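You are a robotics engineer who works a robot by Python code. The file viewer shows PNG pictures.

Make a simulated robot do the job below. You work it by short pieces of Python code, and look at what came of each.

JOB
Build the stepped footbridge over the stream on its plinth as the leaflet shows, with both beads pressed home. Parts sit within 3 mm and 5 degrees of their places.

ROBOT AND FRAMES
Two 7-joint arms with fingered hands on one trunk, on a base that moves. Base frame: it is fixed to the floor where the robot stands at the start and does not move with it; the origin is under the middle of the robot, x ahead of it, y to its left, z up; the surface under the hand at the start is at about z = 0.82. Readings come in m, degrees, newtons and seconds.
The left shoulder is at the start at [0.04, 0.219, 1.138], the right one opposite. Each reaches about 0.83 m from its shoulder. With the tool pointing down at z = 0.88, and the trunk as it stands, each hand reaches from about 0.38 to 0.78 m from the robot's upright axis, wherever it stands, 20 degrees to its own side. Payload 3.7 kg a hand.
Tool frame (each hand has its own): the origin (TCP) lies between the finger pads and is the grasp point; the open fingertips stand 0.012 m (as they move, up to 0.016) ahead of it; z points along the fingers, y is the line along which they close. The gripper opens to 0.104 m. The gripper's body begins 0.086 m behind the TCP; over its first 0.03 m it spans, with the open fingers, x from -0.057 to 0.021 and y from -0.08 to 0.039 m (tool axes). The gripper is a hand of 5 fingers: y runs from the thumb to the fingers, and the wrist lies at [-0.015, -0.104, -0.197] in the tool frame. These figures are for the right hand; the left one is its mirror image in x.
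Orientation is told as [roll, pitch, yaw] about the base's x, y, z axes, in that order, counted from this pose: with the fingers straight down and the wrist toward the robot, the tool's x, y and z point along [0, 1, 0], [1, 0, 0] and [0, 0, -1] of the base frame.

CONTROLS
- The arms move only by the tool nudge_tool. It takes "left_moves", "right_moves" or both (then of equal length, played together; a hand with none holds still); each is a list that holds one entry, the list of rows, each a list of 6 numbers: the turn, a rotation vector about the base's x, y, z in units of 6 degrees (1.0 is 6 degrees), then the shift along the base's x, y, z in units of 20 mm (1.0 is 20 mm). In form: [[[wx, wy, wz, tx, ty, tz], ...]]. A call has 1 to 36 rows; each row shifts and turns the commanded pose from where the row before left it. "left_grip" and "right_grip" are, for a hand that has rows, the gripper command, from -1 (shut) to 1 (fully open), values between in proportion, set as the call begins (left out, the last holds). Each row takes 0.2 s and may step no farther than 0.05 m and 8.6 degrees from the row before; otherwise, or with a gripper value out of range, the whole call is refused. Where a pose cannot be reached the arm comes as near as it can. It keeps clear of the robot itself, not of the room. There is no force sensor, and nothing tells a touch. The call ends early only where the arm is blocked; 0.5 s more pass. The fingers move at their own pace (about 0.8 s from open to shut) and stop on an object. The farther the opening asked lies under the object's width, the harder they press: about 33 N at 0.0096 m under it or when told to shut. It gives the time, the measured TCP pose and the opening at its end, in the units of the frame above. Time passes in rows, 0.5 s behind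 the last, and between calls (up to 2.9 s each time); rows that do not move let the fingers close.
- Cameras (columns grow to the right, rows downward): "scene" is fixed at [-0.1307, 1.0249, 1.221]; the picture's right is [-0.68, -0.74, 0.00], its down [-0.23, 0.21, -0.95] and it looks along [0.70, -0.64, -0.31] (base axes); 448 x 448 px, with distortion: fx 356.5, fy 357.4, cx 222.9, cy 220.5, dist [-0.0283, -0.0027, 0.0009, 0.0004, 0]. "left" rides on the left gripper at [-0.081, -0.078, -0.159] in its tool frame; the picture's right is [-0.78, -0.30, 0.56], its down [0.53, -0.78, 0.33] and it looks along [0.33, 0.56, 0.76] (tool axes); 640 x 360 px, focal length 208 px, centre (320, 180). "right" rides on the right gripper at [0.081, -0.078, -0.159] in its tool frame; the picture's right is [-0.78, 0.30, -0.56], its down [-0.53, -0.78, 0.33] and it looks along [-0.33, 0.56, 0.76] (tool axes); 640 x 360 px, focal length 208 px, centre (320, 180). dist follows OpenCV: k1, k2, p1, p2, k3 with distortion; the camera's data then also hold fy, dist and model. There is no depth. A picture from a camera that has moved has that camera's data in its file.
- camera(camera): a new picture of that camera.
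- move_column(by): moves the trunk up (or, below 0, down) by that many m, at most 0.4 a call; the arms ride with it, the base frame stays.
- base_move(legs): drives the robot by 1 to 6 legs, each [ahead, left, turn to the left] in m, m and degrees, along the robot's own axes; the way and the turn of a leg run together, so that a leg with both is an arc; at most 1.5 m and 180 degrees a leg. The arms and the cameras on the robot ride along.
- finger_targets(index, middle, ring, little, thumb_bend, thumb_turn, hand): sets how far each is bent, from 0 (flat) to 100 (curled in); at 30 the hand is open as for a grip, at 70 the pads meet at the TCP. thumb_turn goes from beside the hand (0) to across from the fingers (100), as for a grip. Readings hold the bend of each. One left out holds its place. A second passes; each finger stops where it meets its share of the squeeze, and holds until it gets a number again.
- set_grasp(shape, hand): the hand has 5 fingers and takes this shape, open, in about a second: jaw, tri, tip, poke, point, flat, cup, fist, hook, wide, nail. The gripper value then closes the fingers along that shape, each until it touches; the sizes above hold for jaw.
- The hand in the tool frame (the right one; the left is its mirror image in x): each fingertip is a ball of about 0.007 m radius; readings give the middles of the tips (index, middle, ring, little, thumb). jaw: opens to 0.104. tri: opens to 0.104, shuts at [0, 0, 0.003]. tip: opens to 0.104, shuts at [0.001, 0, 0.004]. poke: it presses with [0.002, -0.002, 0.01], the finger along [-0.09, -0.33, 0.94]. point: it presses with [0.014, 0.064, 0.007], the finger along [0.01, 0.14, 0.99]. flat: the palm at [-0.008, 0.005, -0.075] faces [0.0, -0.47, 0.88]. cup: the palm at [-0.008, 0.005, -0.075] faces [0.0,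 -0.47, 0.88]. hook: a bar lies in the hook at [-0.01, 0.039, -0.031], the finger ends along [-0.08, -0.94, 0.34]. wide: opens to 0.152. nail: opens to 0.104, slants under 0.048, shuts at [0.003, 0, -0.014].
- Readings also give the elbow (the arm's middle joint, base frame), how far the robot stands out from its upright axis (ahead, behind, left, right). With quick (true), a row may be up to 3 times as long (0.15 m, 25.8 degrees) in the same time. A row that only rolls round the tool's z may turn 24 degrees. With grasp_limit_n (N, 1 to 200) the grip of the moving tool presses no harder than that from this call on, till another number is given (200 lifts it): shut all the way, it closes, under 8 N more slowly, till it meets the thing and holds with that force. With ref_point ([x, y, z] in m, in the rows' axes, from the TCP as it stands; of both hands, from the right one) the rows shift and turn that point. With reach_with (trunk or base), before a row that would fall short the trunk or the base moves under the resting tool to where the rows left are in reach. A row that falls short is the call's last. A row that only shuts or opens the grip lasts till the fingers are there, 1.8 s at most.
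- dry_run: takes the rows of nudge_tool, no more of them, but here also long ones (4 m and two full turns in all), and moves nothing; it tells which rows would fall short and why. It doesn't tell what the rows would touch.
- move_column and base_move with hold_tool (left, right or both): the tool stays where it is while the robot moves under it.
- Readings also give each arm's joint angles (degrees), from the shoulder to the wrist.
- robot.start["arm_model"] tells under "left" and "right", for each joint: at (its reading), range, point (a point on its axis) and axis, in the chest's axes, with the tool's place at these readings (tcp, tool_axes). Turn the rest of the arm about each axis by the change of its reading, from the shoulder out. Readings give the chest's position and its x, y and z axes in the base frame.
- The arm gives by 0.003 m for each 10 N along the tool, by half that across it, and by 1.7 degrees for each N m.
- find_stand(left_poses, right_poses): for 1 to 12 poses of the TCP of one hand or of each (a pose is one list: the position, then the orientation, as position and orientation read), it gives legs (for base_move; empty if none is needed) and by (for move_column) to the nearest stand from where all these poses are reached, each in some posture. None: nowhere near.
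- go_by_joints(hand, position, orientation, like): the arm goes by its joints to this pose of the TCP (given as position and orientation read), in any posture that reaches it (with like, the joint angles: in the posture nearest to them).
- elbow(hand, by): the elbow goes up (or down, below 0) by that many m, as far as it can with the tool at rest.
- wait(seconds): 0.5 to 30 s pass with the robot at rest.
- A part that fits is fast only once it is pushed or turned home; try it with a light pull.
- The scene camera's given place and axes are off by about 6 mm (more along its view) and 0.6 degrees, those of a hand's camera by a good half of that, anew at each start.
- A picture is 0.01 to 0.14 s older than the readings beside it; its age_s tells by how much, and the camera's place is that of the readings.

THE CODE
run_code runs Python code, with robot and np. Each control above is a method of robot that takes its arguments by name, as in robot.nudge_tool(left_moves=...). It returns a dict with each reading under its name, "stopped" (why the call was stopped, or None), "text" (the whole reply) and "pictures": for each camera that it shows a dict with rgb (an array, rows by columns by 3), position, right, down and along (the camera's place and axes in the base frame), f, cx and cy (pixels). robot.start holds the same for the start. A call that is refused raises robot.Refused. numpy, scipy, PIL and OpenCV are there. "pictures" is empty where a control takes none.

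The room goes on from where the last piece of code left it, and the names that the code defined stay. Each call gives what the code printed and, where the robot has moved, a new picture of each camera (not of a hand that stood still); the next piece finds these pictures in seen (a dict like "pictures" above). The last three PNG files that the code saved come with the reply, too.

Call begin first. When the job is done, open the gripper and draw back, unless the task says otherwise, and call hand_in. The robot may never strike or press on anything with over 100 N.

Request:
begin()

```text
The code runs in /workdir/runs/start0.
time: 0.0
left_position: [0.3441, 0.4837, 1.1081]
left_orientation: [0.0, 0.0, 0.0]
left_gripper_width: 0.1035
left_shape: jaw
left_bend: [30.0, 30.0, 30.0, 30.0, 30.0, 97.0]
left_fingertips: [[-0.0062, 0.0579, 0.0028], [0.011, 0.059, 0.0042], [0.0287, 0.0601, -0.0003], [0.0435, 0.0572, -0.0193], [0.0, -0.059, 0.002]]
left_joint angles: [55.9, 111.5, -33.7, 110.8, 105.0, -70.9, 8.6]
left_elbow: [-0.0368, 0.5209, 1.2112]
right_position: [0.4217, 0.0605, 1.0559]
right_orientation: [-0.1, 0.0, -0.1]
right_gripper_width: 0.1034
right_shape: jaw
right_bend: [30.0, 30.0, 30.0, 30.0, 30.0, 97.0]
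right_fingertips: [[0.0066, 0.0575, 0.0029], [-0.0108, 0.0596, 0.0043], [-0.0281, 0.0581, 0.0006], [-0.0437, 0.0567, -0.0186], [-0.0004, -0.0583, 0.0024]]
right_joint angles: [110.7, 9.1, -88.0, 106.2, -105.6, 93.8, -83.7]
right_elbow: [0.3382, -0.2486, 1.2499]
trunk travel left (down, up): [-0.375, 0.096]
robot x, y, heading: [0.0018, -0.0001, 0.1]
stands out: [0.498, 0.36, 0.585, 0.301]
chest position: [0.0003, 0.0028, 1.139]
chest axes: [[1.0, 0.0, -0.0008], [0.0, 1.0, -0.0023], [0.0008, 0.0023, 1.0]]
at 0 s; pictures: scene, right, left
```

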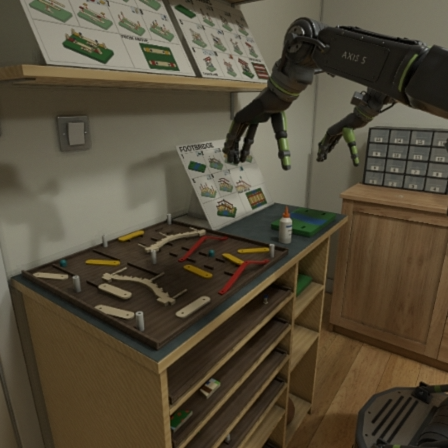

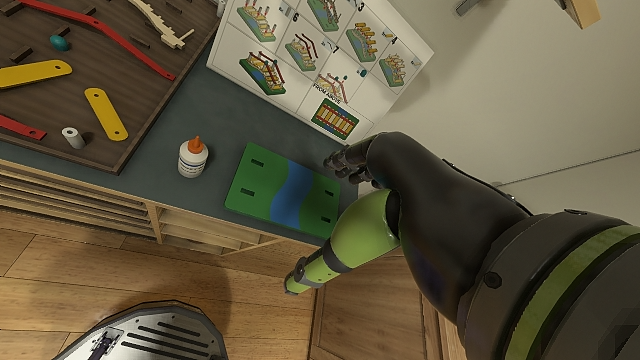

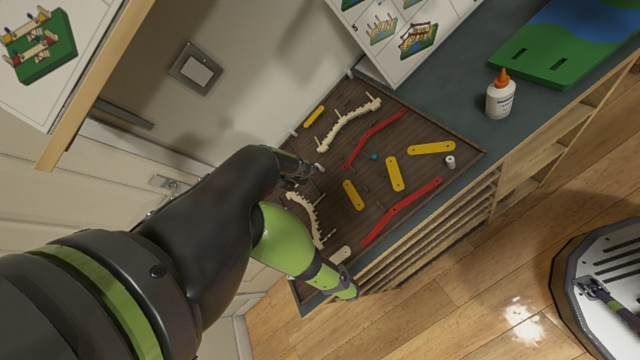

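```python
import numpy as np, cv2
from PIL import Image
print(robot.start.keys())
P=robot.start['pictures']
for k,v in P.items():
    print(k,{a:(b if a!='rgb' else b.shape) for a,b in v.items()})
def save(img,name,s=1,box=None):
    im=Image.fromarray(np.ascontiguousarray(img).astype(np.uint8))
    if box: im=im.crop(box)
    if s!=1: im=im.resize((int(im.width*s),int(im.height*s)),Image.LANCZOS)
    im.save(name)
save(P['scene']['rgb'],'a.png',3)
save(P['right']['rgb'],'b.png',4,(180,0,460,260))
save(P['left']['rgb'],'c.png',4,(260,50,540,320))
print(robot.start['arm_model'])
```

```text
dict_keys(['stopped', 'text', 'time', 'left_position', 'left_orientation', 'left_gripper_width', 'left_shape', 'left_bend', 'left_fingertips', 'left_joint angles', 'left_elbow', 'right_position', 'right_orientation', 'right_gripper_width', 'right_shape', 'right_bend', 'right_fingertips', 'right_joint angles', 'right_elbow', 'trunk travel left (down, up)', 'robot x, y, heading', 'stands out', 'chest position', 'chest axes', 'pictures', 'arm_model'])
scene {'position': array([-0.1307,  1.0249,  1.221 ]), 'right': array([-0.6757, -0.7372,  0.    ]), 'down': array([-0.2275,  0.2085, -0.9512]), 'along': array([ 0.7012, -0.6427, -0.3086]), 'f': 356.5, 'cx': 222.9, 'cy': 220.5, 'fy': 357.4, 'dist': array([-0.0283, -0.0027,  0.0009,  0.0004,  0.    ]), 'model': 'radial', 'age_s': 0.14, 'rgb': (448, 448, 3)}
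right {'position': array([0.3423, 0.1407, 1.2152]), 'right': array([ 0.2953, -0.7762,  0.5571]), 'down': array([-0.7774, -0.5341, -0.3322]), 'along': array([ 0.5554, -0.335 , -0.7612]), 'f': 208.3, 'cx': 320.0, 'cy': 180.0, 'age_s': 0.116, 'rgb': (360, 640, 3)}
left {'position': array([0.266 , 0.4034, 1.2674]), 'right': array([-0.2957, -0.7766, -0.5563]), 'down': array([-0.778 ,  0.5336, -0.3317]), 'along': array([ 0.5545,  0.3346, -0.7619]), 'f': 208.3, 'cx': 320.0, 'cy': 180.0, 'age_s': 0.118, 'rgb': (360, 640, 3)}
{'left': {'at': [55.92, 111.52, -33.66, 110.83, 105.03, -70.9, 8.58], 'range': [[-66.0, 170.0], [-23.0, 147.0], [-147.0, 147.0], [2.0, 144.0], [-164.0, 164.0], [-115.0, 115.0], [-172.0, 172.0]], 'point': [[0.0391, 0.148, 0.001], [0.0391, 0.2165, 0.0011], [0.0102, 0.305, 0.0209], [-0.0395, 0.5155, 0.075], [0.0495, 0.5211, 0.11], [0.2373, 0.4929, 0.17], [0.2704, 0.4931, 0.1261]], 'axis': [[0.0, -1.0, -0.0023], [0.5596, -0.0019, 0.8287], [0.304, -0.9298, -0.2074], [0.3315, 0.3074, -0.892], [-0.9429, 0.1414, -0.3016], [-0.1183, -0.9885, -0.0939], [-0.6029, -0.0036, 0.7978]], 'slides': [False, False, False, False, False, False, False], 'tcp': [0.342, 0.4788, -0.0272], 'tool_axes': [[-0.0008, 1.0, 0.0039], [1.0, 0.0008, 0.0013], [0.0013, 0.0039, -1.0]]}, 'right': {'at': [110.73, 9.14, -87.96, 106.23, -105.62, 93.81, -83.67], 'range': [[-66.0, 170.0], [-23.0, 147.0], [-147.0, 147.0], [2.0, 144.0], [-164.0, 164.0], [-115.0, 115.0], [-172.0, 172.0]], 'point': [[0.0391, -0.1533, 0.0003], [0.0391, -0.2218, 0.0001], [0.1269, -0.237, 0.0334], [0.3346, -0.2527, 0.1129], [0.3411, -0.1573, 0.1192], [0.3157, 0.0402, 0.1173], [0.3489, 0.0403, 0.0734]], 'axis': [[0.0, -1.0, -0.0023], [0.3547, 0.0022, -0.935], [0.9231, -0.1596, 0.3498], [-0.3597, -0.0373, 0.9323], [-0.1276, 0.9918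, -0.0096], [-0.7933, -0.1079, -0.5992], [0.6024, 0.0028, -0.7982]], 'slides': [False, False, False, False, False, False, False], 'tcp': [0.4203, 0.0559, -0.0798], 'tool_axes': [[0.0002, 1.0, 0.0036], [1.0, -0.0002, 0.0008], [0.0008, 0.0036, -1.0]]}}
at 0 s; pictures: a.png, b.png, c.png
```

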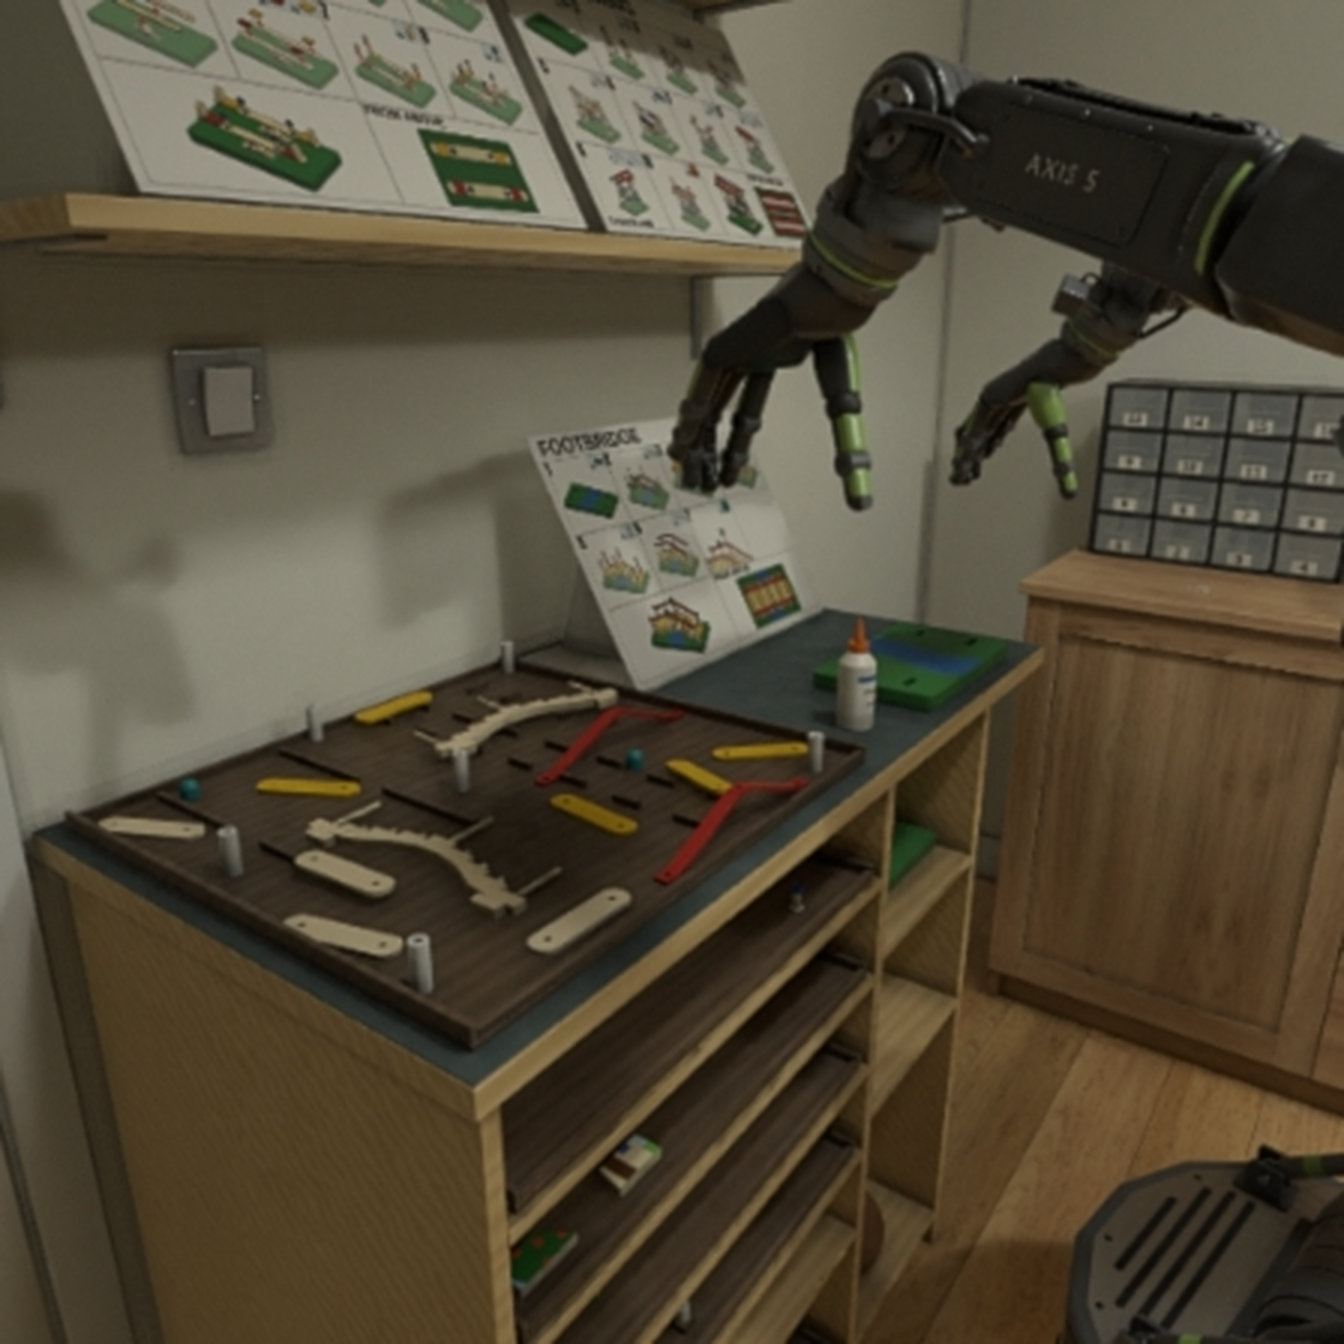

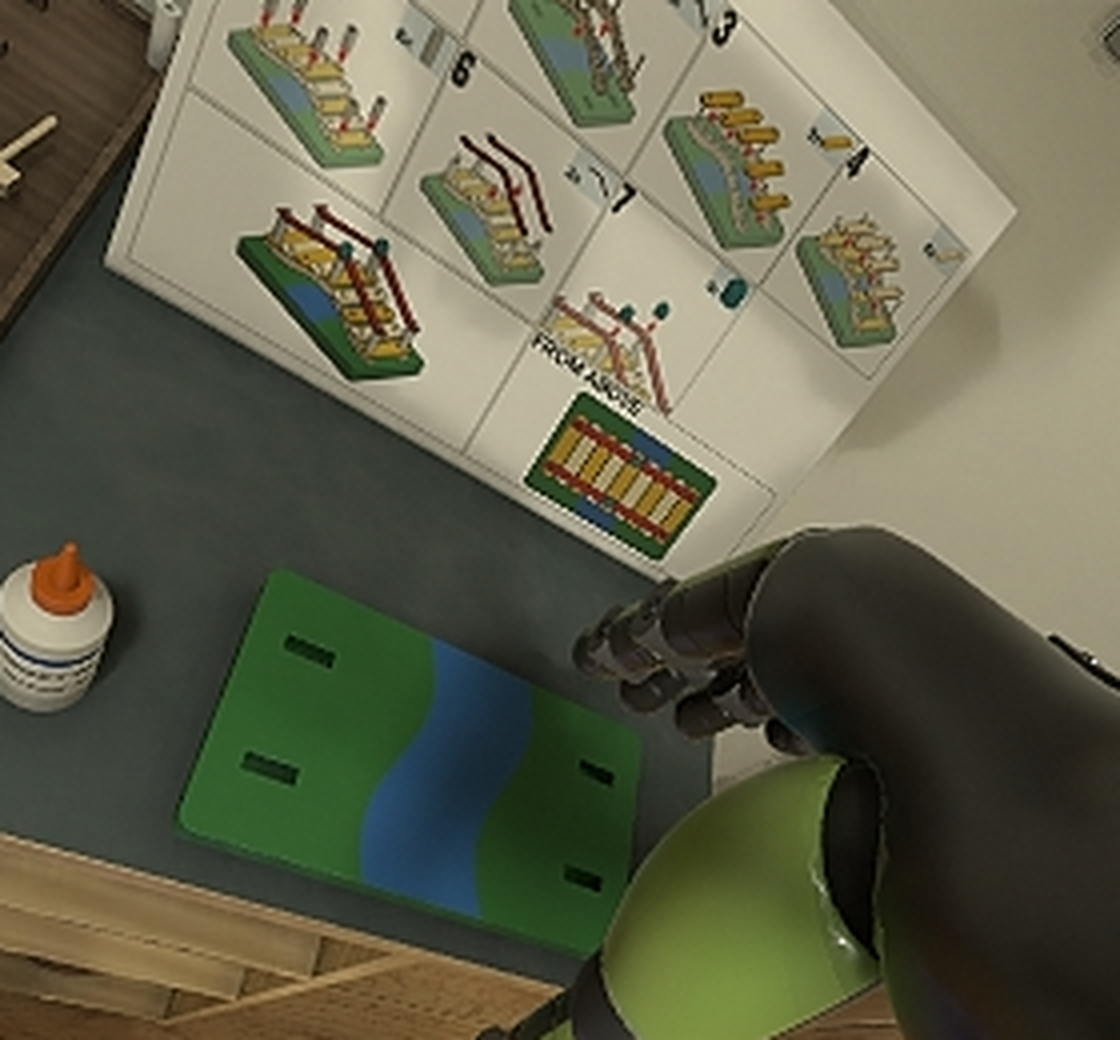

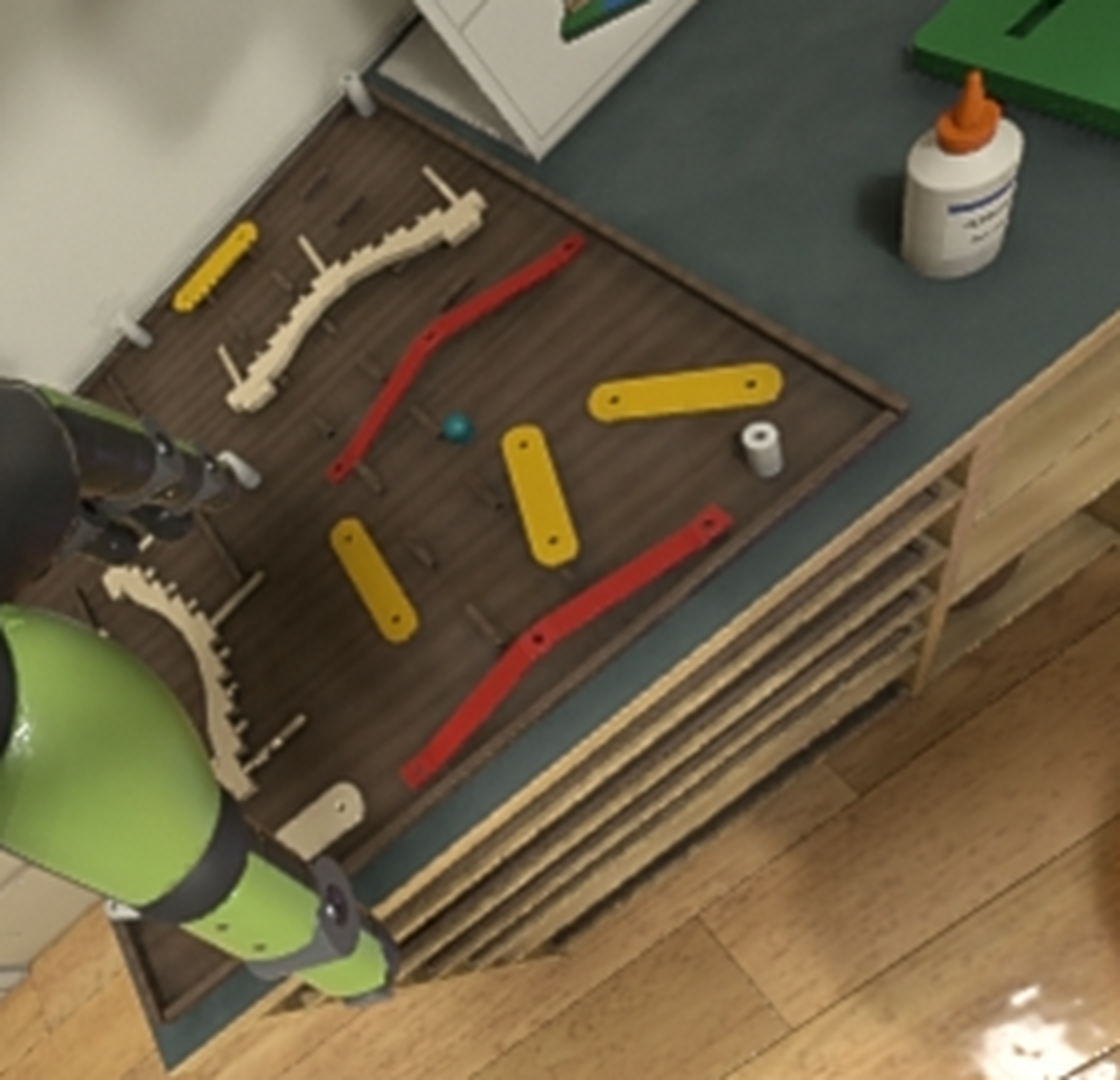

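```python
from scipy.spatial.transform import Rotation as Rot
R0=np.array([[0,1,0],[1,0,0],[0,0,-1.]]).T
def o2R(o): return Rot.from_euler('xyz',o,degrees=True).as_matrix()@R0
def R2o(R): return Rot.from_matrix(R@R0.T).as_euler('xyz',degrees=True)
def proj(c,Pw):
    Pw=np.asarray(Pw,float); d=Pw-c['position']
    x=d@c['right']; y=d@c['down']; z=d@c['along']
    x=x/z; y=y/z
    if 'dist' in c and c['dist'] is not None:
        k1,k2,p1,p2,k3=c['dist']; r2=x*x+y*y; k=1+k1*r2+k2*r2*r2+k3*r2**3
        x,y=x*k+2*p1*x*y+p2*(r2+2*x*x), y*k+p1*(r2+2*y*y)+2*p2*x*y
    return np.stack([c['cx']+c['f']*x, c['cy']+c.get('fy',c['f'])*y],-1)
def ray(c,uv):
    u,v=uv
    x=(u-c['cx'])/c['f']; y=(v-c['cy'])/c.get('fy',c['f'])
    if 'dist' in c and c['dist'] is not None:
        K=np.eye(3); x,y=cv2.undistortPoints(np.array([[[x,y]]],float),K,np.array(c['dist']))[0,0]
    d=c['along']+x*c['right']+y*c['down']; return d/np.linalg.norm(d)
def bp(c,uv,z):
    d=ray(c,uv); t=(z-c['position'][2])/d[2]; return c['position']+t*d
def tri(obs):
    A=np.zeros((3,3)); b=np.zeros(3)
    for c,uv in obs:
        d=ray(c,uv); M=np.eye(3)-np.outer(d,d); A+=M; b+=M@c['position']
    p=np.linalg.solve(A,b)
    return p,[np.round(proj(c,p)-np.array(uv),1) for c,uv in obs]
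def ortho(c,z,x0,x1,y0,y1,res=0.001,grid=0.05):
    # image: up=+x, left=+y
    xs=np.arange(x1,x0,-res); ys=np.arange(y1,y0,-res)
    X,Y=np.meshgrid(xs,ys,indexing='ij')
    Pw=np.stack([X,Y,np.full_like(X,z)],-1)
    uv=proj(c,Pw).astype(np.float32)
    bad=((Pw-c['position'])@c['along'])<=0.01
    uv[bad]=-10
    im=cv2.remap(np.ascontiguousarray(c['rgb']),uv[...,0],uv[...,1],cv2.INTER_CUBIC)
    if grid:
        for x in np.arange(np.ceil(x0/grid)*grid,x1,grid):
            r=int(round((x1-x)/res)); cv2.line(im,(0,r),(8,r),(255,255,0),1); cv2.putText(im,'%.3f'%x,(10,r+4),0,0.4,(255,255,0),1)
            for y in np.arange(np.ceil(y0/grid)*grid,y1,grid):
                q=int(round((y1-y)/res)); cv2.drawMarker(im,(q,r),(0,255,255),cv2.MARKER_CROSS,5,1)
        for y in np.arange(np.ceil(y0/grid)*grid,y1,grid):
            q=int(round((y1-y)/res)); cv2.putText(im,'%.3f'%y,(q-18,12),0,0.4,(255,255,0),1)
    return im
save(ortho(P['scene'],0.82,0.25,0.85,-0.25,0.9),'a.png')
save(ortho(P['left'],0.82,0.25,0.85,-0.25,0.9),'b.png')
save(ortho(P['right'],0.82,0.25,0.85,-0.25,0.9),'c.png')
```

```text
at 0 s; pictures: a.png, b.png, c.png
```

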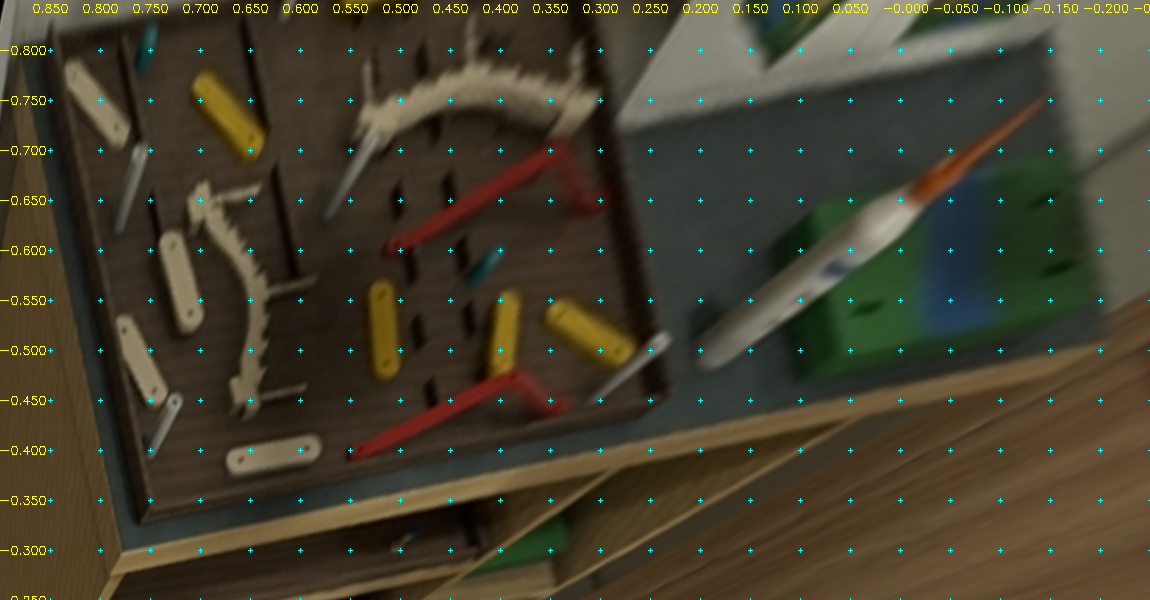

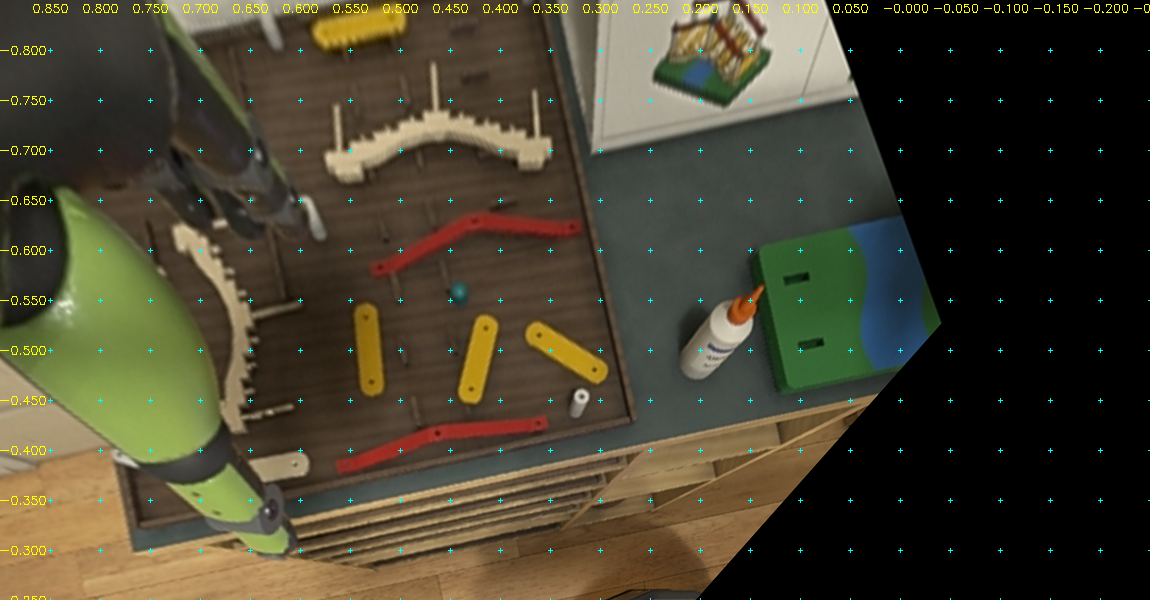

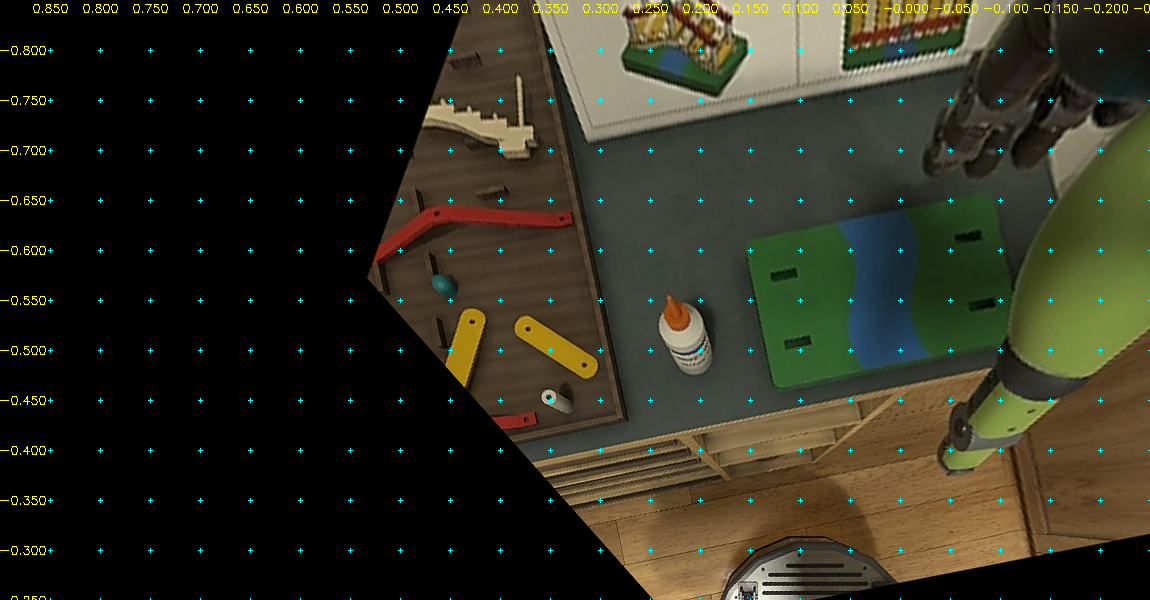

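```python
S,Lc,Rc=P['scene'],P['left'],P['right']
print('leaf BL',tri([(S,(640/3,690/3)),(Lc,(260+538/4,50+160/4)),(Rc,(180+105/4,265/4))]))
print('leaf BR',tri([(S,(824/3,610/3)),(Rc,(180+668/4,582/4))]))
print('tray FR',tri([(S,(864/3,748/3)),(Lc,(260+908/4,50+405/4)),(Rc,(118,173))]))
print('tray FL',tri([(S,(473/3,1030/3)),(Lc,(260+163/4,50+1018/4))]))
print('shelf corner',tri([(S,(70/3,197/3)),(Lc,(35,167))]))
print('bottle tip',tri([(S,(860/3,620/3)),(Lc,(260+976/4,50+72/4)),(Rc,(180+72/4,545/4))]))
last=dict(robot.start)
def rd(r):
    global last
    for k,v in r.items():
        if k!='pictures': last[k]=v
    return r
def pose(h): return np.array(last[h+'_position'],float),o2R(last[h+'_orientation'])
CAM={'right':np.array([0.081,-0.078,-0.159]),'left':np.array([-0.081,-0.078,-0.159])}
CR={}
for h in ('left','right'):
    p,R=pose(h); c=P[h]
    print(h,R.T@(c['position']-p), R.T@c['right'],R.T@c['down'],R.T@c['along'])
    CR[h]=np.stack([R.T@c['right'],R.T@c['down'],R.T@c['along']],1)
r=robot.dry_run(right_moves=[[[0,0,0,1,0,0]]]); print(r['text']); print(r.keys())
```

```text
leaf BL (array([0.69489955, 0.30793798, 0.83024762]), [array([0.6, 1.1]), array([-0.9, -2.6]), array([-1.8,  0.4])])
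leaf BR (array([ 0.75204726, -0.06031176,  0.84841212]), [array([-1.1, -1. ]), array([-0.6,  2.1])])
tray FR (array([0.42612069, 0.26845846, 0.83696169]), [array([-0.2,  0.2]), array([-0.6, -1.4]), array([-1.6,  1.5])])
tray FL (array([0.32493441, 0.75629852, 0.82896591]), [array([1.6, 1. ]), array([-1.2, -0.8])])
shelf corner (array([0.58409355, 0.83504111, 1.2807402 ]), [array([0.7, 4.4]), array([-7.8, -1.5])])
bottle tip (array([0.48866469, 0.20420575, 0.93549059]), [array([-0.5,  0.1]), array([-0.1, -2. ]), array([-1.6,  1.9])])
left [-0.0803 -0.0781 -0.1593] [-0.7766 -0.2957  0.5563] [ 0.5336 -0.778   0.3317] [0.3346 0.5545 0.7619]
right [ 0.07978315 -0.07953985 -0.15943949] [-0.77665456  0.29665427 -0.55574533] [-0.53487539 -0.77646664  0.33313404] [-0.33270108  0.55598384  0.76178183]
every row is in reach
right fingertips at the last pose, as now bent (base frame): [[0.499, 0.066, 1.054], [0.5, 0.049, 1.053], [0.5, 0.032, 1.057], [0.498, 0.017, 1.076], [0.382, 0.06, 1.055]]
dict_keys(['stopped', 'text', 'every row is in reach', 'right fingertips at the last pose, as now bent (base frame)', 'pictures'])
at 0 s; pictures: scene
```

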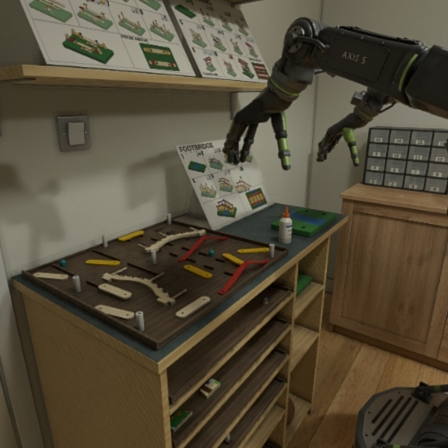

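```python
CMD={h:pose(h) for h in ('left','right')}
def rows_between(p0,R_0,p1,R1,step=0.04,ang=7.5,n=None):
    rv=Rot.from_matrix(R1@R_0.T).as_rotvec(degrees=True); d=np.asarray(p1)-p0
    if n is None: n=max(1,int(np.ceil(np.linalg.norm(d)/step-1e-9)),int(np.ceil(np.linalg.norm(rv)/ang-1e-9)))
    return [[float(x) for x in list(rv/n/6)+list(d/n/0.02)] for _ in range(n)]
def path_rows(h,wps,step=0.04,ang=7.5):
    p,R=CMD[h]; rows=[]
    for w in wps:
        p1=np.array(w[0],float) if w[0] is not None else p; R1=w[1] if w[1] is not None else R
        if np.ndim(R1)==1: R1=o2R(R1)
        st=w[2] if len(w)>2 else step
        rows+=rows_between(p,R,p1,R1,st,ang); p,R=p1,R1
    return rows,(p,R)
PIC={}
def note_pics(r):
    for k,v in r.get('pictures',{}).items(): PIC[k]=v
def go(h,wps,grip=None,step=0.04,ang=7.5,dry=False,quiet=False,**kw):
    rows,end=path_rows(h,wps,step,ang)
    if dry:
        r=robot.dry_run(**{h+'_moves':[rows[:36]]}); print(len(rows),r['text']); return r
    while rows:
        a={h+'_moves':[rows[:36]]}
        if grip is not None: a[h+'_grip']=float(grip)
        r=rd(robot.nudge_tool(**a,**kw)); note_pics(r); rows=rows[36:]
        if r['stopped']: break
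    if r['stopped']:
        print('STOPPED',r['stopped']); CMD[h]=pose(h)
    else: CMD[h]=end
    p,R=pose(h)
    if not quiet: print(h,'t=%.1f'%r['time'],p,np.round(R2o(R),1),'err mm',np.round((p-end[0])*1000,1),'deg',np.round(Rot.from_matrix(R@end[1].T).as_rotvec(degrees=True),1),'w',r[h+'_gripper_width'])
    return r
def mv(h,p=None,R=None,**kw): return go(h,[(p,R)],**kw)
def cam(name):
    r=robot.camera(camera=name); c=r['pictures'][name]; PIC[name]=c; return c
R=o2R([0,-25,25]); p=np.array([0.60,-0.0,0.98])
print(p+R@CAM['right'],R@CR['right'])
mv('right',p,R,dry=True)
```

```text
[0.44079867 0.01513681 1.09113871] [[ 0.35903557 -0.28413904  0.8890666 ]
 [-0.68952246 -0.7226659   0.04748354]
 [ 0.62904783 -0.63007096 -0.45543988]]
6 every row is in reach
right fingertips at the last pose, as now bent (base frame): [[0.646, 0.027, 1.003], [0.654, 0.012, 1.002], [0.66, -0.004, 1.006], [0.657, -0.021, 1.022], [0.552, -0.023, 0.954]]
at 0 s; pictures: scene
```

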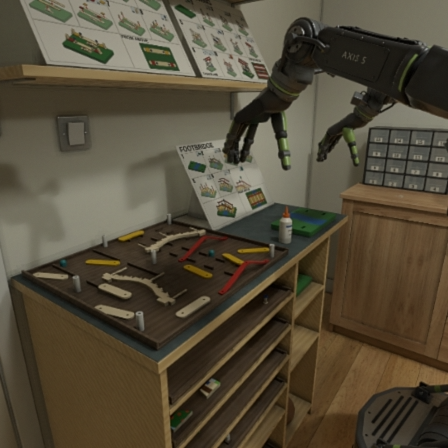

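```python
r=mv('right',[0.63,0.05,1.0],[0,-10,15])
print(r['text'])
c=cam('right'); L1=c
save(c['rgb'],'a.png',2.5)
```

```text
right t=2.4 [0.629  0.0515 1.0006] [  0. -10.  15.] err mm [-1.   1.5  0.6] deg [0. 0. 0.] w 0.1037
time: 2.4
left_position: [0.3442, 0.4837, 1.1083]
left_orientation: [-0.1, 0.1, 0.0]
left_gripper_width: 0.1035
left_shape: jaw
left_bend: [30.0, 30.0, 30.0, 30.0, 30.0, 97.0]
left_fingertips: [[-0.0062, 0.0579, 0.0028], [0.011, 0.059, 0.0042], [0.0287, 0.0601, -0.0003], [0.0435, 0.0572, -0.0193], [0.0, -0.059, 0.002]]
left_joint angles: [56.0, 111.6, -33.7, 110.8, 105.2, -71.0, 8.5]
left_elbow: [-0.0369, 0.5192, 1.2127]
right_position: [0.629, 0.0515, 1.0006]
right_orientation: [0.0, -10.0, 15.0]
right_gripper_width: 0.1037
right_shape: jaw
right_bend: [30.0, 30.0, 30.0, 30.0, 30.0, 97.0]
right_fingertips: [[0.0066, 0.0575, 0.0029], [-0.0108, 0.0596, 0.0043], [-0.0281, 0.0581, 0.0006], [-0.0437, 0.0567, -0.0186], [-0.0004, -0.0583, 0.0024]]
right_joint angles: [98.6, 10.3, -95.6, 74.9, -120.5, 59.9, -119.3]
right_elbow: [0.3546, -0.2539, 1.18]
right joints allow a turn about the tool's z of: [70.0, -30.0]
trunk travel left (down, up): [-0.375, 0.096]
robot x, y, heading: [0.0018, -0.0001, 0.1]
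stands out: [0.703, 0.36, 0.585, 0.32]
chest position: [0.001, 0.0023, 1.1377]
chest axes: [[1.0, 0.0, -0.0014], [0.0, 1.0, -0.0022], [0.0014, 0.0022, 1.0]]
at 2 s; pictures: scene, right, a.png
```

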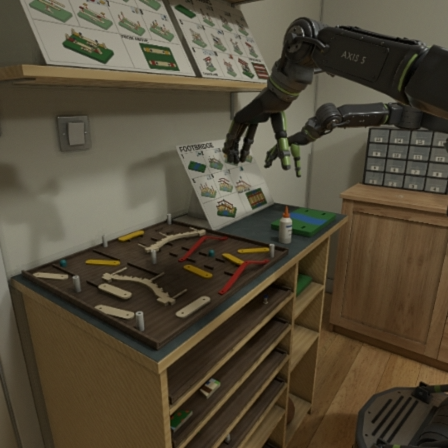

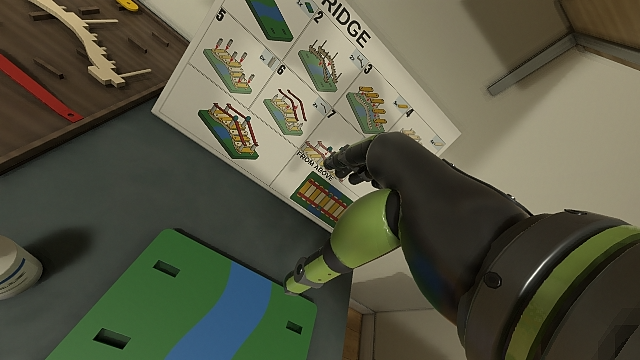

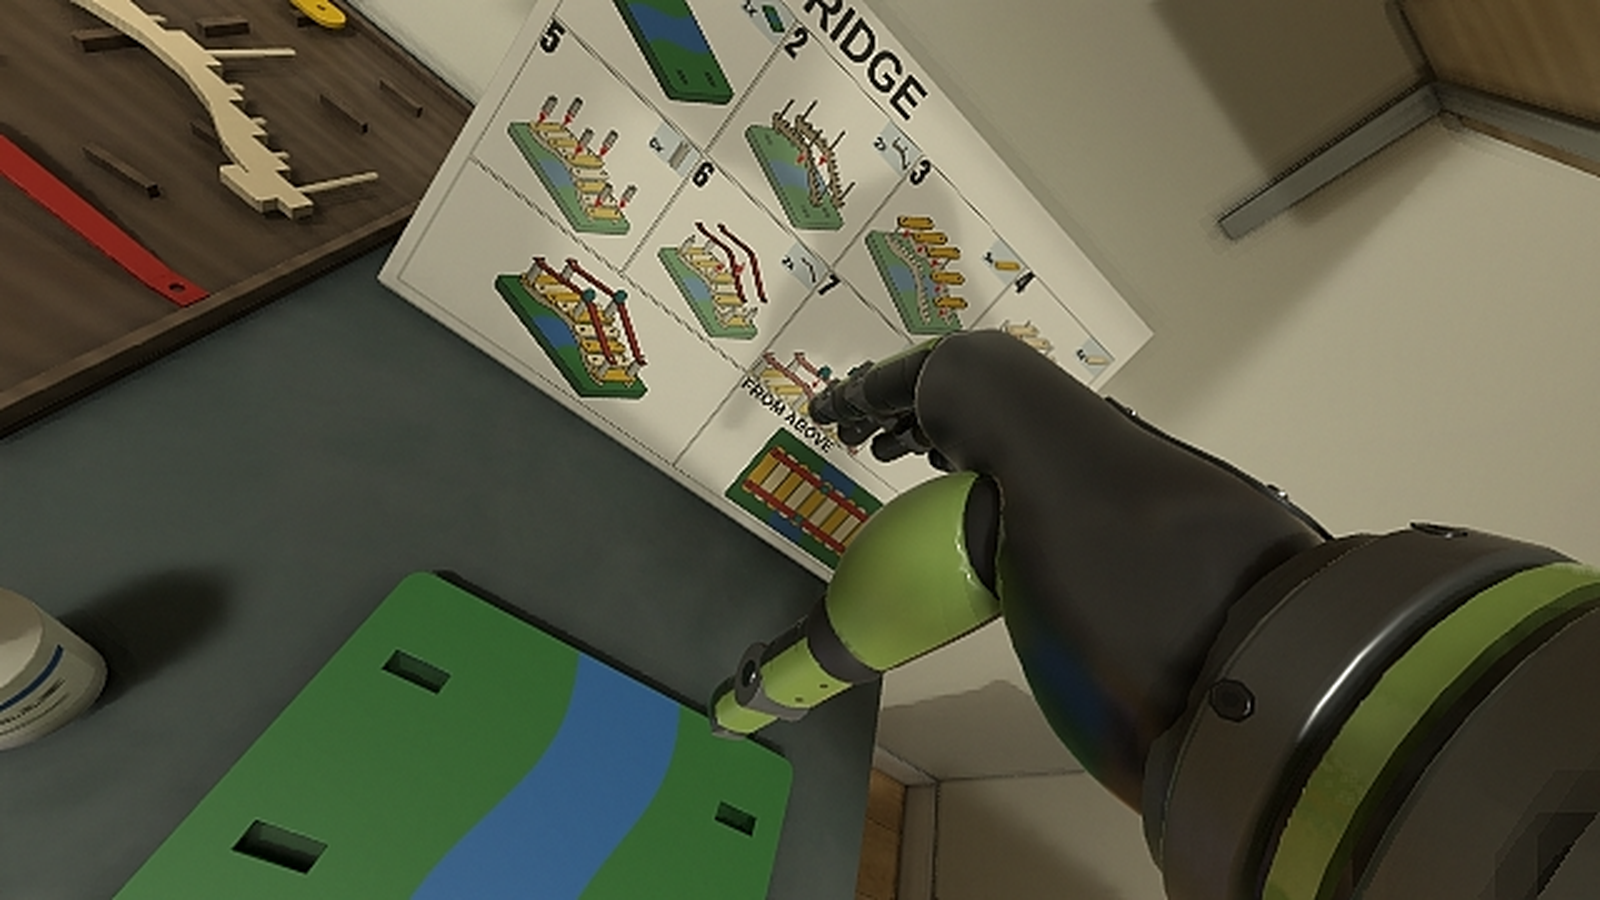

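```python
BL,e=tri([(L1,(152,112.8)),(Rc,(206.25,66.25)),(S,(640/3,690/3))]);print(BL,e)
TR,e=tri([(L1,(461.2,133.2)),(Rc,(434.25,52.75))]);print(TR,e)
print(tri([(L1,(675/2.5,463/2.5)),(Rc,(180+466/4,452/4))]))
TL,e=tri([(S,(529/3,438/3)),(Lc,(proj(Lc,[0.8,0.33,1.1])))]);print(TL,e)
print('plinth',tri([(L1,(417/2.5,672/2.5)),(Rc,(180+310/4,651/4))]),tri([(L1,(280/2.5,846/2.5)),(Rc,(180+270/4,768/4))]),tri([(L1,(735/2.5,820/2.5)),(Rc,(180+597/4,772/4))]))
```

```text
[0.69845691 0.30601284 0.83148658] [array([ 0. , -0.6]), array([ 0.2, -0.2]), array([0.3, 0.3])]
[ 0.93542902 -0.07536596  1.0895247 ] [array([-0. ,  0.1]), array([-0., -0.])]
(array([0.74018368, 0.10224744, 0.8459634 ]), [array([0.1, 0.3]), array([-0.1, -0.2])])
[0.86152158 0.32330014 1.08596391] [array([0.7, 1.4]), array([-2.1, -2. ])]
plinth (array([0.55706419, 0.11720071, 0.85091273]), [array([-0. , -0.1]), array([0. , 0.1])]) (array([0.49511253, 0.10490793, 0.85017677]), [array([0.1, 0. ]), array([-0., -0.])]) (array([ 0.59042281, -0.05142486,  0.85385767]), [array([0.1, 0. ]), array([-0., -0.])])
at 2 s; pictures: none, as the robot has not moved
```

```python
ux=np.array([0.2025,-0.979,0]); ux/=np.linalg.norm(ux)
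d=TR-BL; W=d@ux; uy=d-W*ux; H=np.linalg.norm(uy); uy/=H; nrm=np.cross(ux,uy); print(W,H,uy,nrm)
def planeview(c,O,a,b,w0,w1,h0,h1,res):
    A,B=np.meshgrid(np.arange(w0,w1,res),np.arange(h1,h0,-res))
    Pw=O+A[...,None]*a+B[...,None]*b
    uv=proj(c,Pw).astype(np.float32); uv[((Pw-c['position'])@c['along'])<=0.01]=-10
    return cv2.remap(np.ascontiguousarray(c['rgb']),uv[...,0],uv[...,1],cv2.INTER_LANCZOS4)
p=np.array([0.69,0.03,0.95]); R=o2R([0,0,15])
for t in last['right_fingertips']: print(((p+R@np.array(t))-BL)@nrm)
print((p+R@CAM['right']-BL)@np.stack([ux,uy,nrm],1))
r=mv('right',p,R)
c=cam('right'); L2=c
save(planeview(c,BL,ux,uy,-0.01,W+0.01,-0.01,H+0.01,0.0003),'a.png')
```

```text
0.4214731983822294 0.3009145774231245 [0.50379808 0.10420747 0.85751285] [-0.8397372  -0.17369436  0.51446254]
0.06562479863698631
0.06224436917236181
0.06457454040196804
0.07487753208199384
0.1646690590064474
[0.19222209 0.16247855 0.26860259]
right t=3.5 [0.6903 0.0297 0.9521] [ 0.2  0.1 15. ] err mm [ 0.3 -0.3  2.1] deg [ 0.2  0.1 -0. ] w 0.1037
at 4 s; pictures: scene, right, a.png
```

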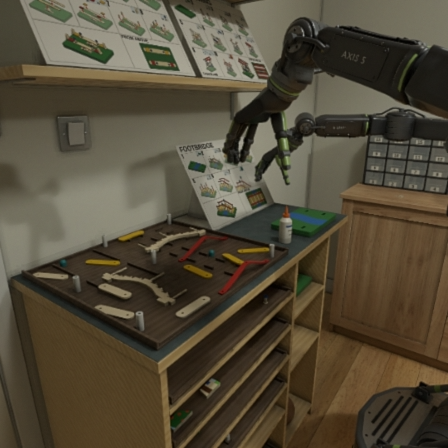

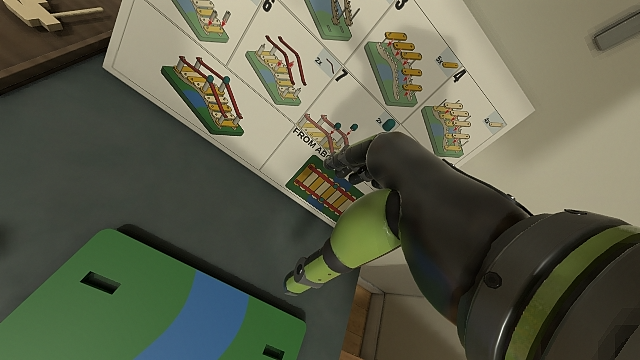

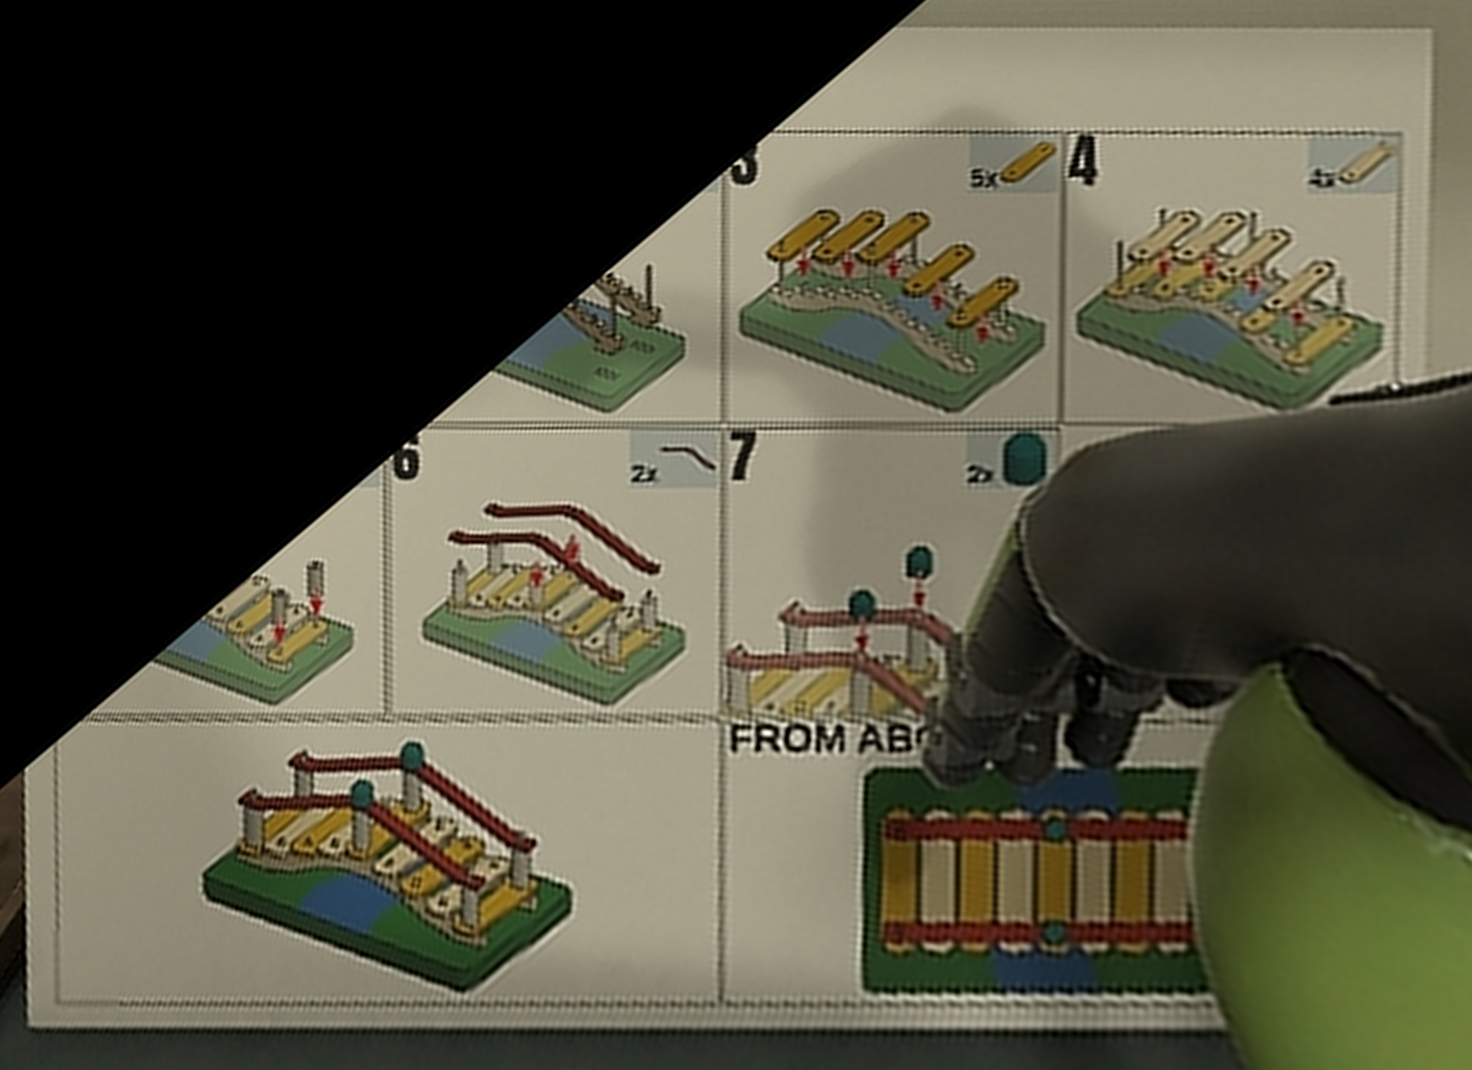

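```python
p=np.array([0.69,0.17,1.03]); R=o2R([0,-8,15])
print([round(((p+R@np.array(t))-BL)@nrm,3) for t in last['right_fingertips']])
r=mv('right',p,R)
c=cam('right'); L3=c
save(planeview(c,BL,ux,uy,-0.01,W*0.7,-0.01,H+0.01,0.00025),'a.png')
```

```text
[np.float64(0.087), np.float64(0.083), np.float64(0.086), np.float64(0.098), np.float64(0.177)]
right t=4.9 [0.6904 0.1211 1.0027] [ 0.3 -5.3 15.1] err mm [  0.4 -48.9 -27.3] deg [-0.4  2.7  0.1] w 0.1037
at 5 s; pictures: scene, right, a.png
```

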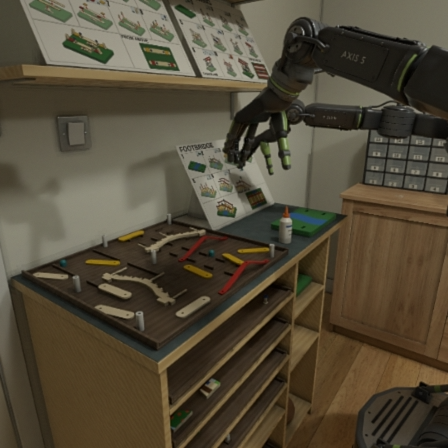

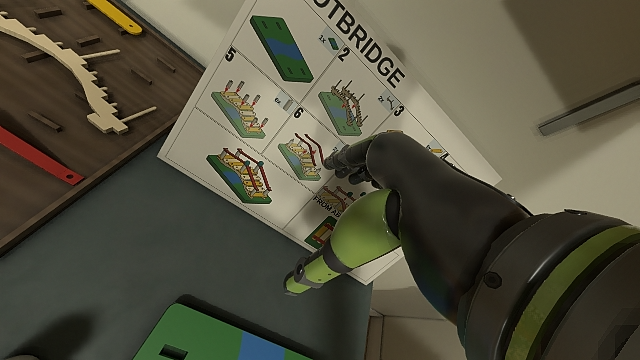

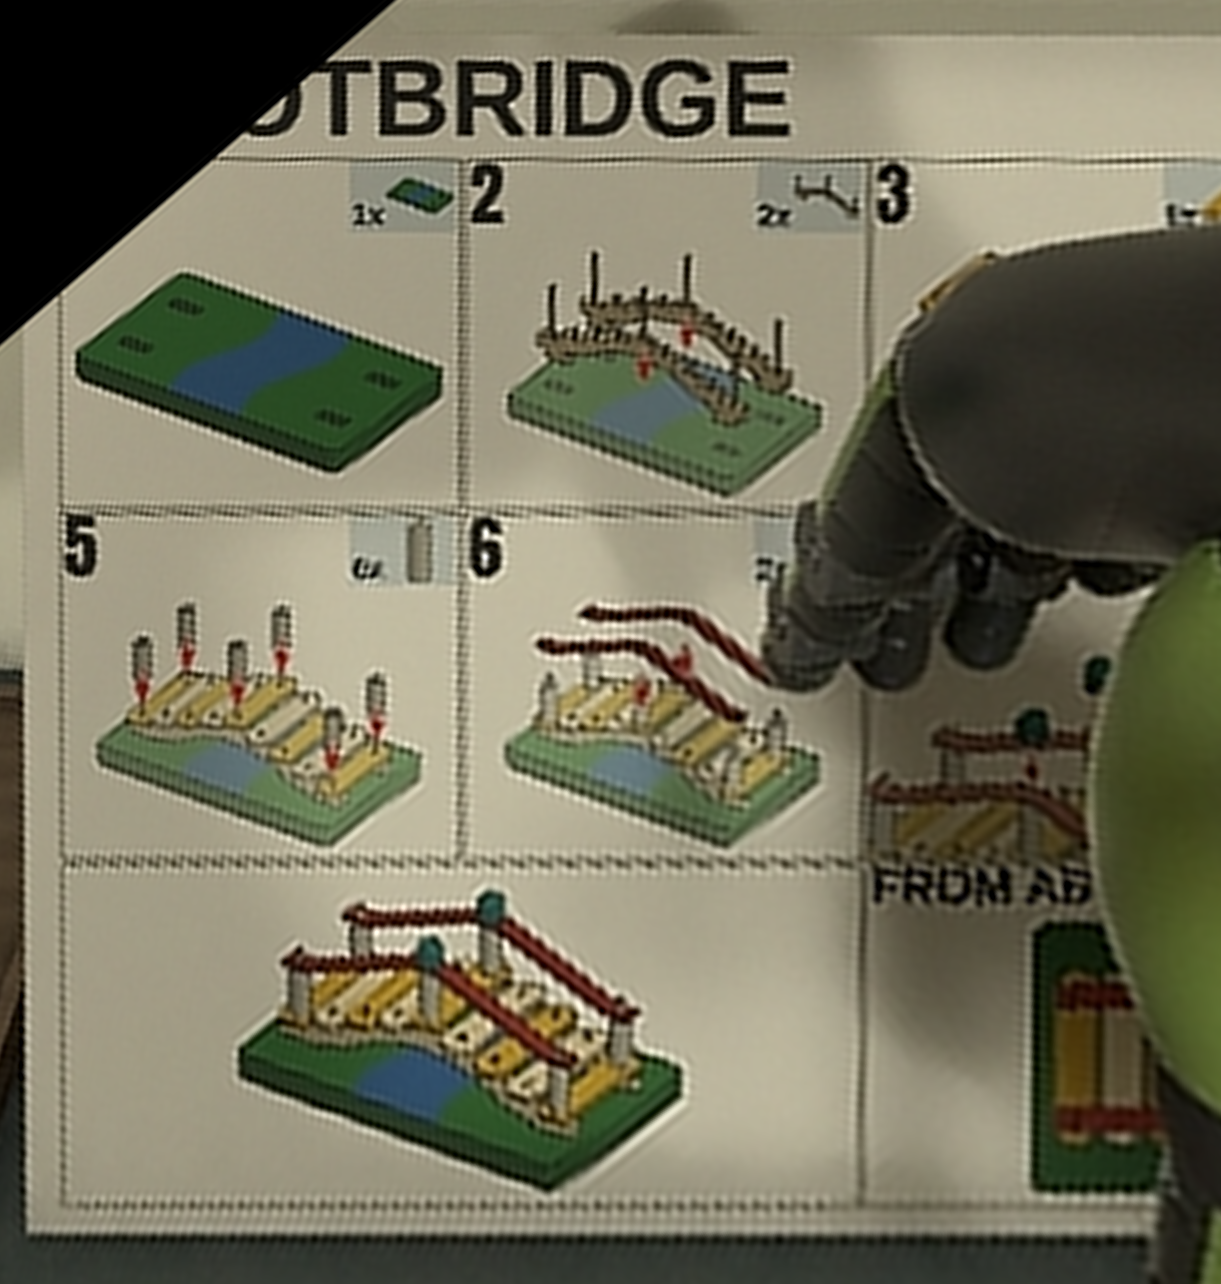

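```python
print(r['text']); print([k for k in r.keys()])
```

```text
time: 4.9
left_position: [0.3446, 0.4836, 1.1081]
left_orientation: [-0.1, 0.1, 0.0]
left_gripper_width: 0.1035
left_shape: jaw
left_bend: [30.0, 30.0, 30.0, 30.0, 30.0, 97.0]
left_fingertips: [[-0.0062, 0.0579, 0.0028], [0.011, 0.059, 0.0042], [0.0287, 0.0601, -0.0003], [0.0435, 0.0572, -0.0193], [0.0, -0.059, 0.002]]
left_joint angles: [55.9, 111.5, -33.4, 110.9, 105.1, -71.2, 8.7]
left_elbow: [-0.0386, 0.5175, 1.2109]
right_position: [0.6904, 0.1211, 1.0027]
right_orientation: [0.3, -5.3, 15.1]
right_gripper_width: 0.1037
right_shape: jaw
right_bend: [30.0, 30.0, 30.0, 30.0, 30.0, 97.0]
right_fingertips: [[0.0066, 0.0575, 0.0029], [-0.0108, 0.0596, 0.0043], [-0.0281, 0.0581, 0.0006], [-0.0437, 0.0567, -0.0186], [-0.0004, -0.0583, 0.0024]]
right_joint angles: [95.8, -23.1, -89.5, 11.1, -102.6, 55.1, -156.4]
right_elbow: [0.3237, -0.0759, 1.166]
right hand out of reach, approached as far as the arm can: row 4 (row 4: joint 2 at its end (1 is at the shoulder); short by 0.024 m and 1.0 degrees)
right joints allow a turn about the tool's z of: [0.0, -10.0]
trunk travel left (down, up): [-0.375, 0.096]
robot x, y, heading: [0.0018, -0.0001, 0.1]
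stands out: [0.766, 0.36, 0.586, 0.287]
chest position: [0.0016, 0.0034, 1.137]
chest axes: [[1.0, -0.0001, -0.0017], [0.0001, 1.0, -0.0025], [0.0017, 0.0025, 1.0]]
['stopped', 'text', 'time', 'left_position', 'left_orientation', 'left_gripper_width', 'left_shape', 'left_bend', 'left_fingertips', 'left_joint angles', 'left_elbow', 'right_position', 'right_orientation', 'right_gripper_width', 'right_shape', 'right_bend', 'right_fingertips', 'right_joint angles', 'right_elbow', 'right hand out of reach, approached as far as the arm can', "right joints allow a turn about the tool's z of", 'trunk travel left (down, up)', 'robot x, y, heading', 'stands out', 'chest position', 'chest axes', 'pictures']
at 5 s; pictures: none, as the robot has not moved
```

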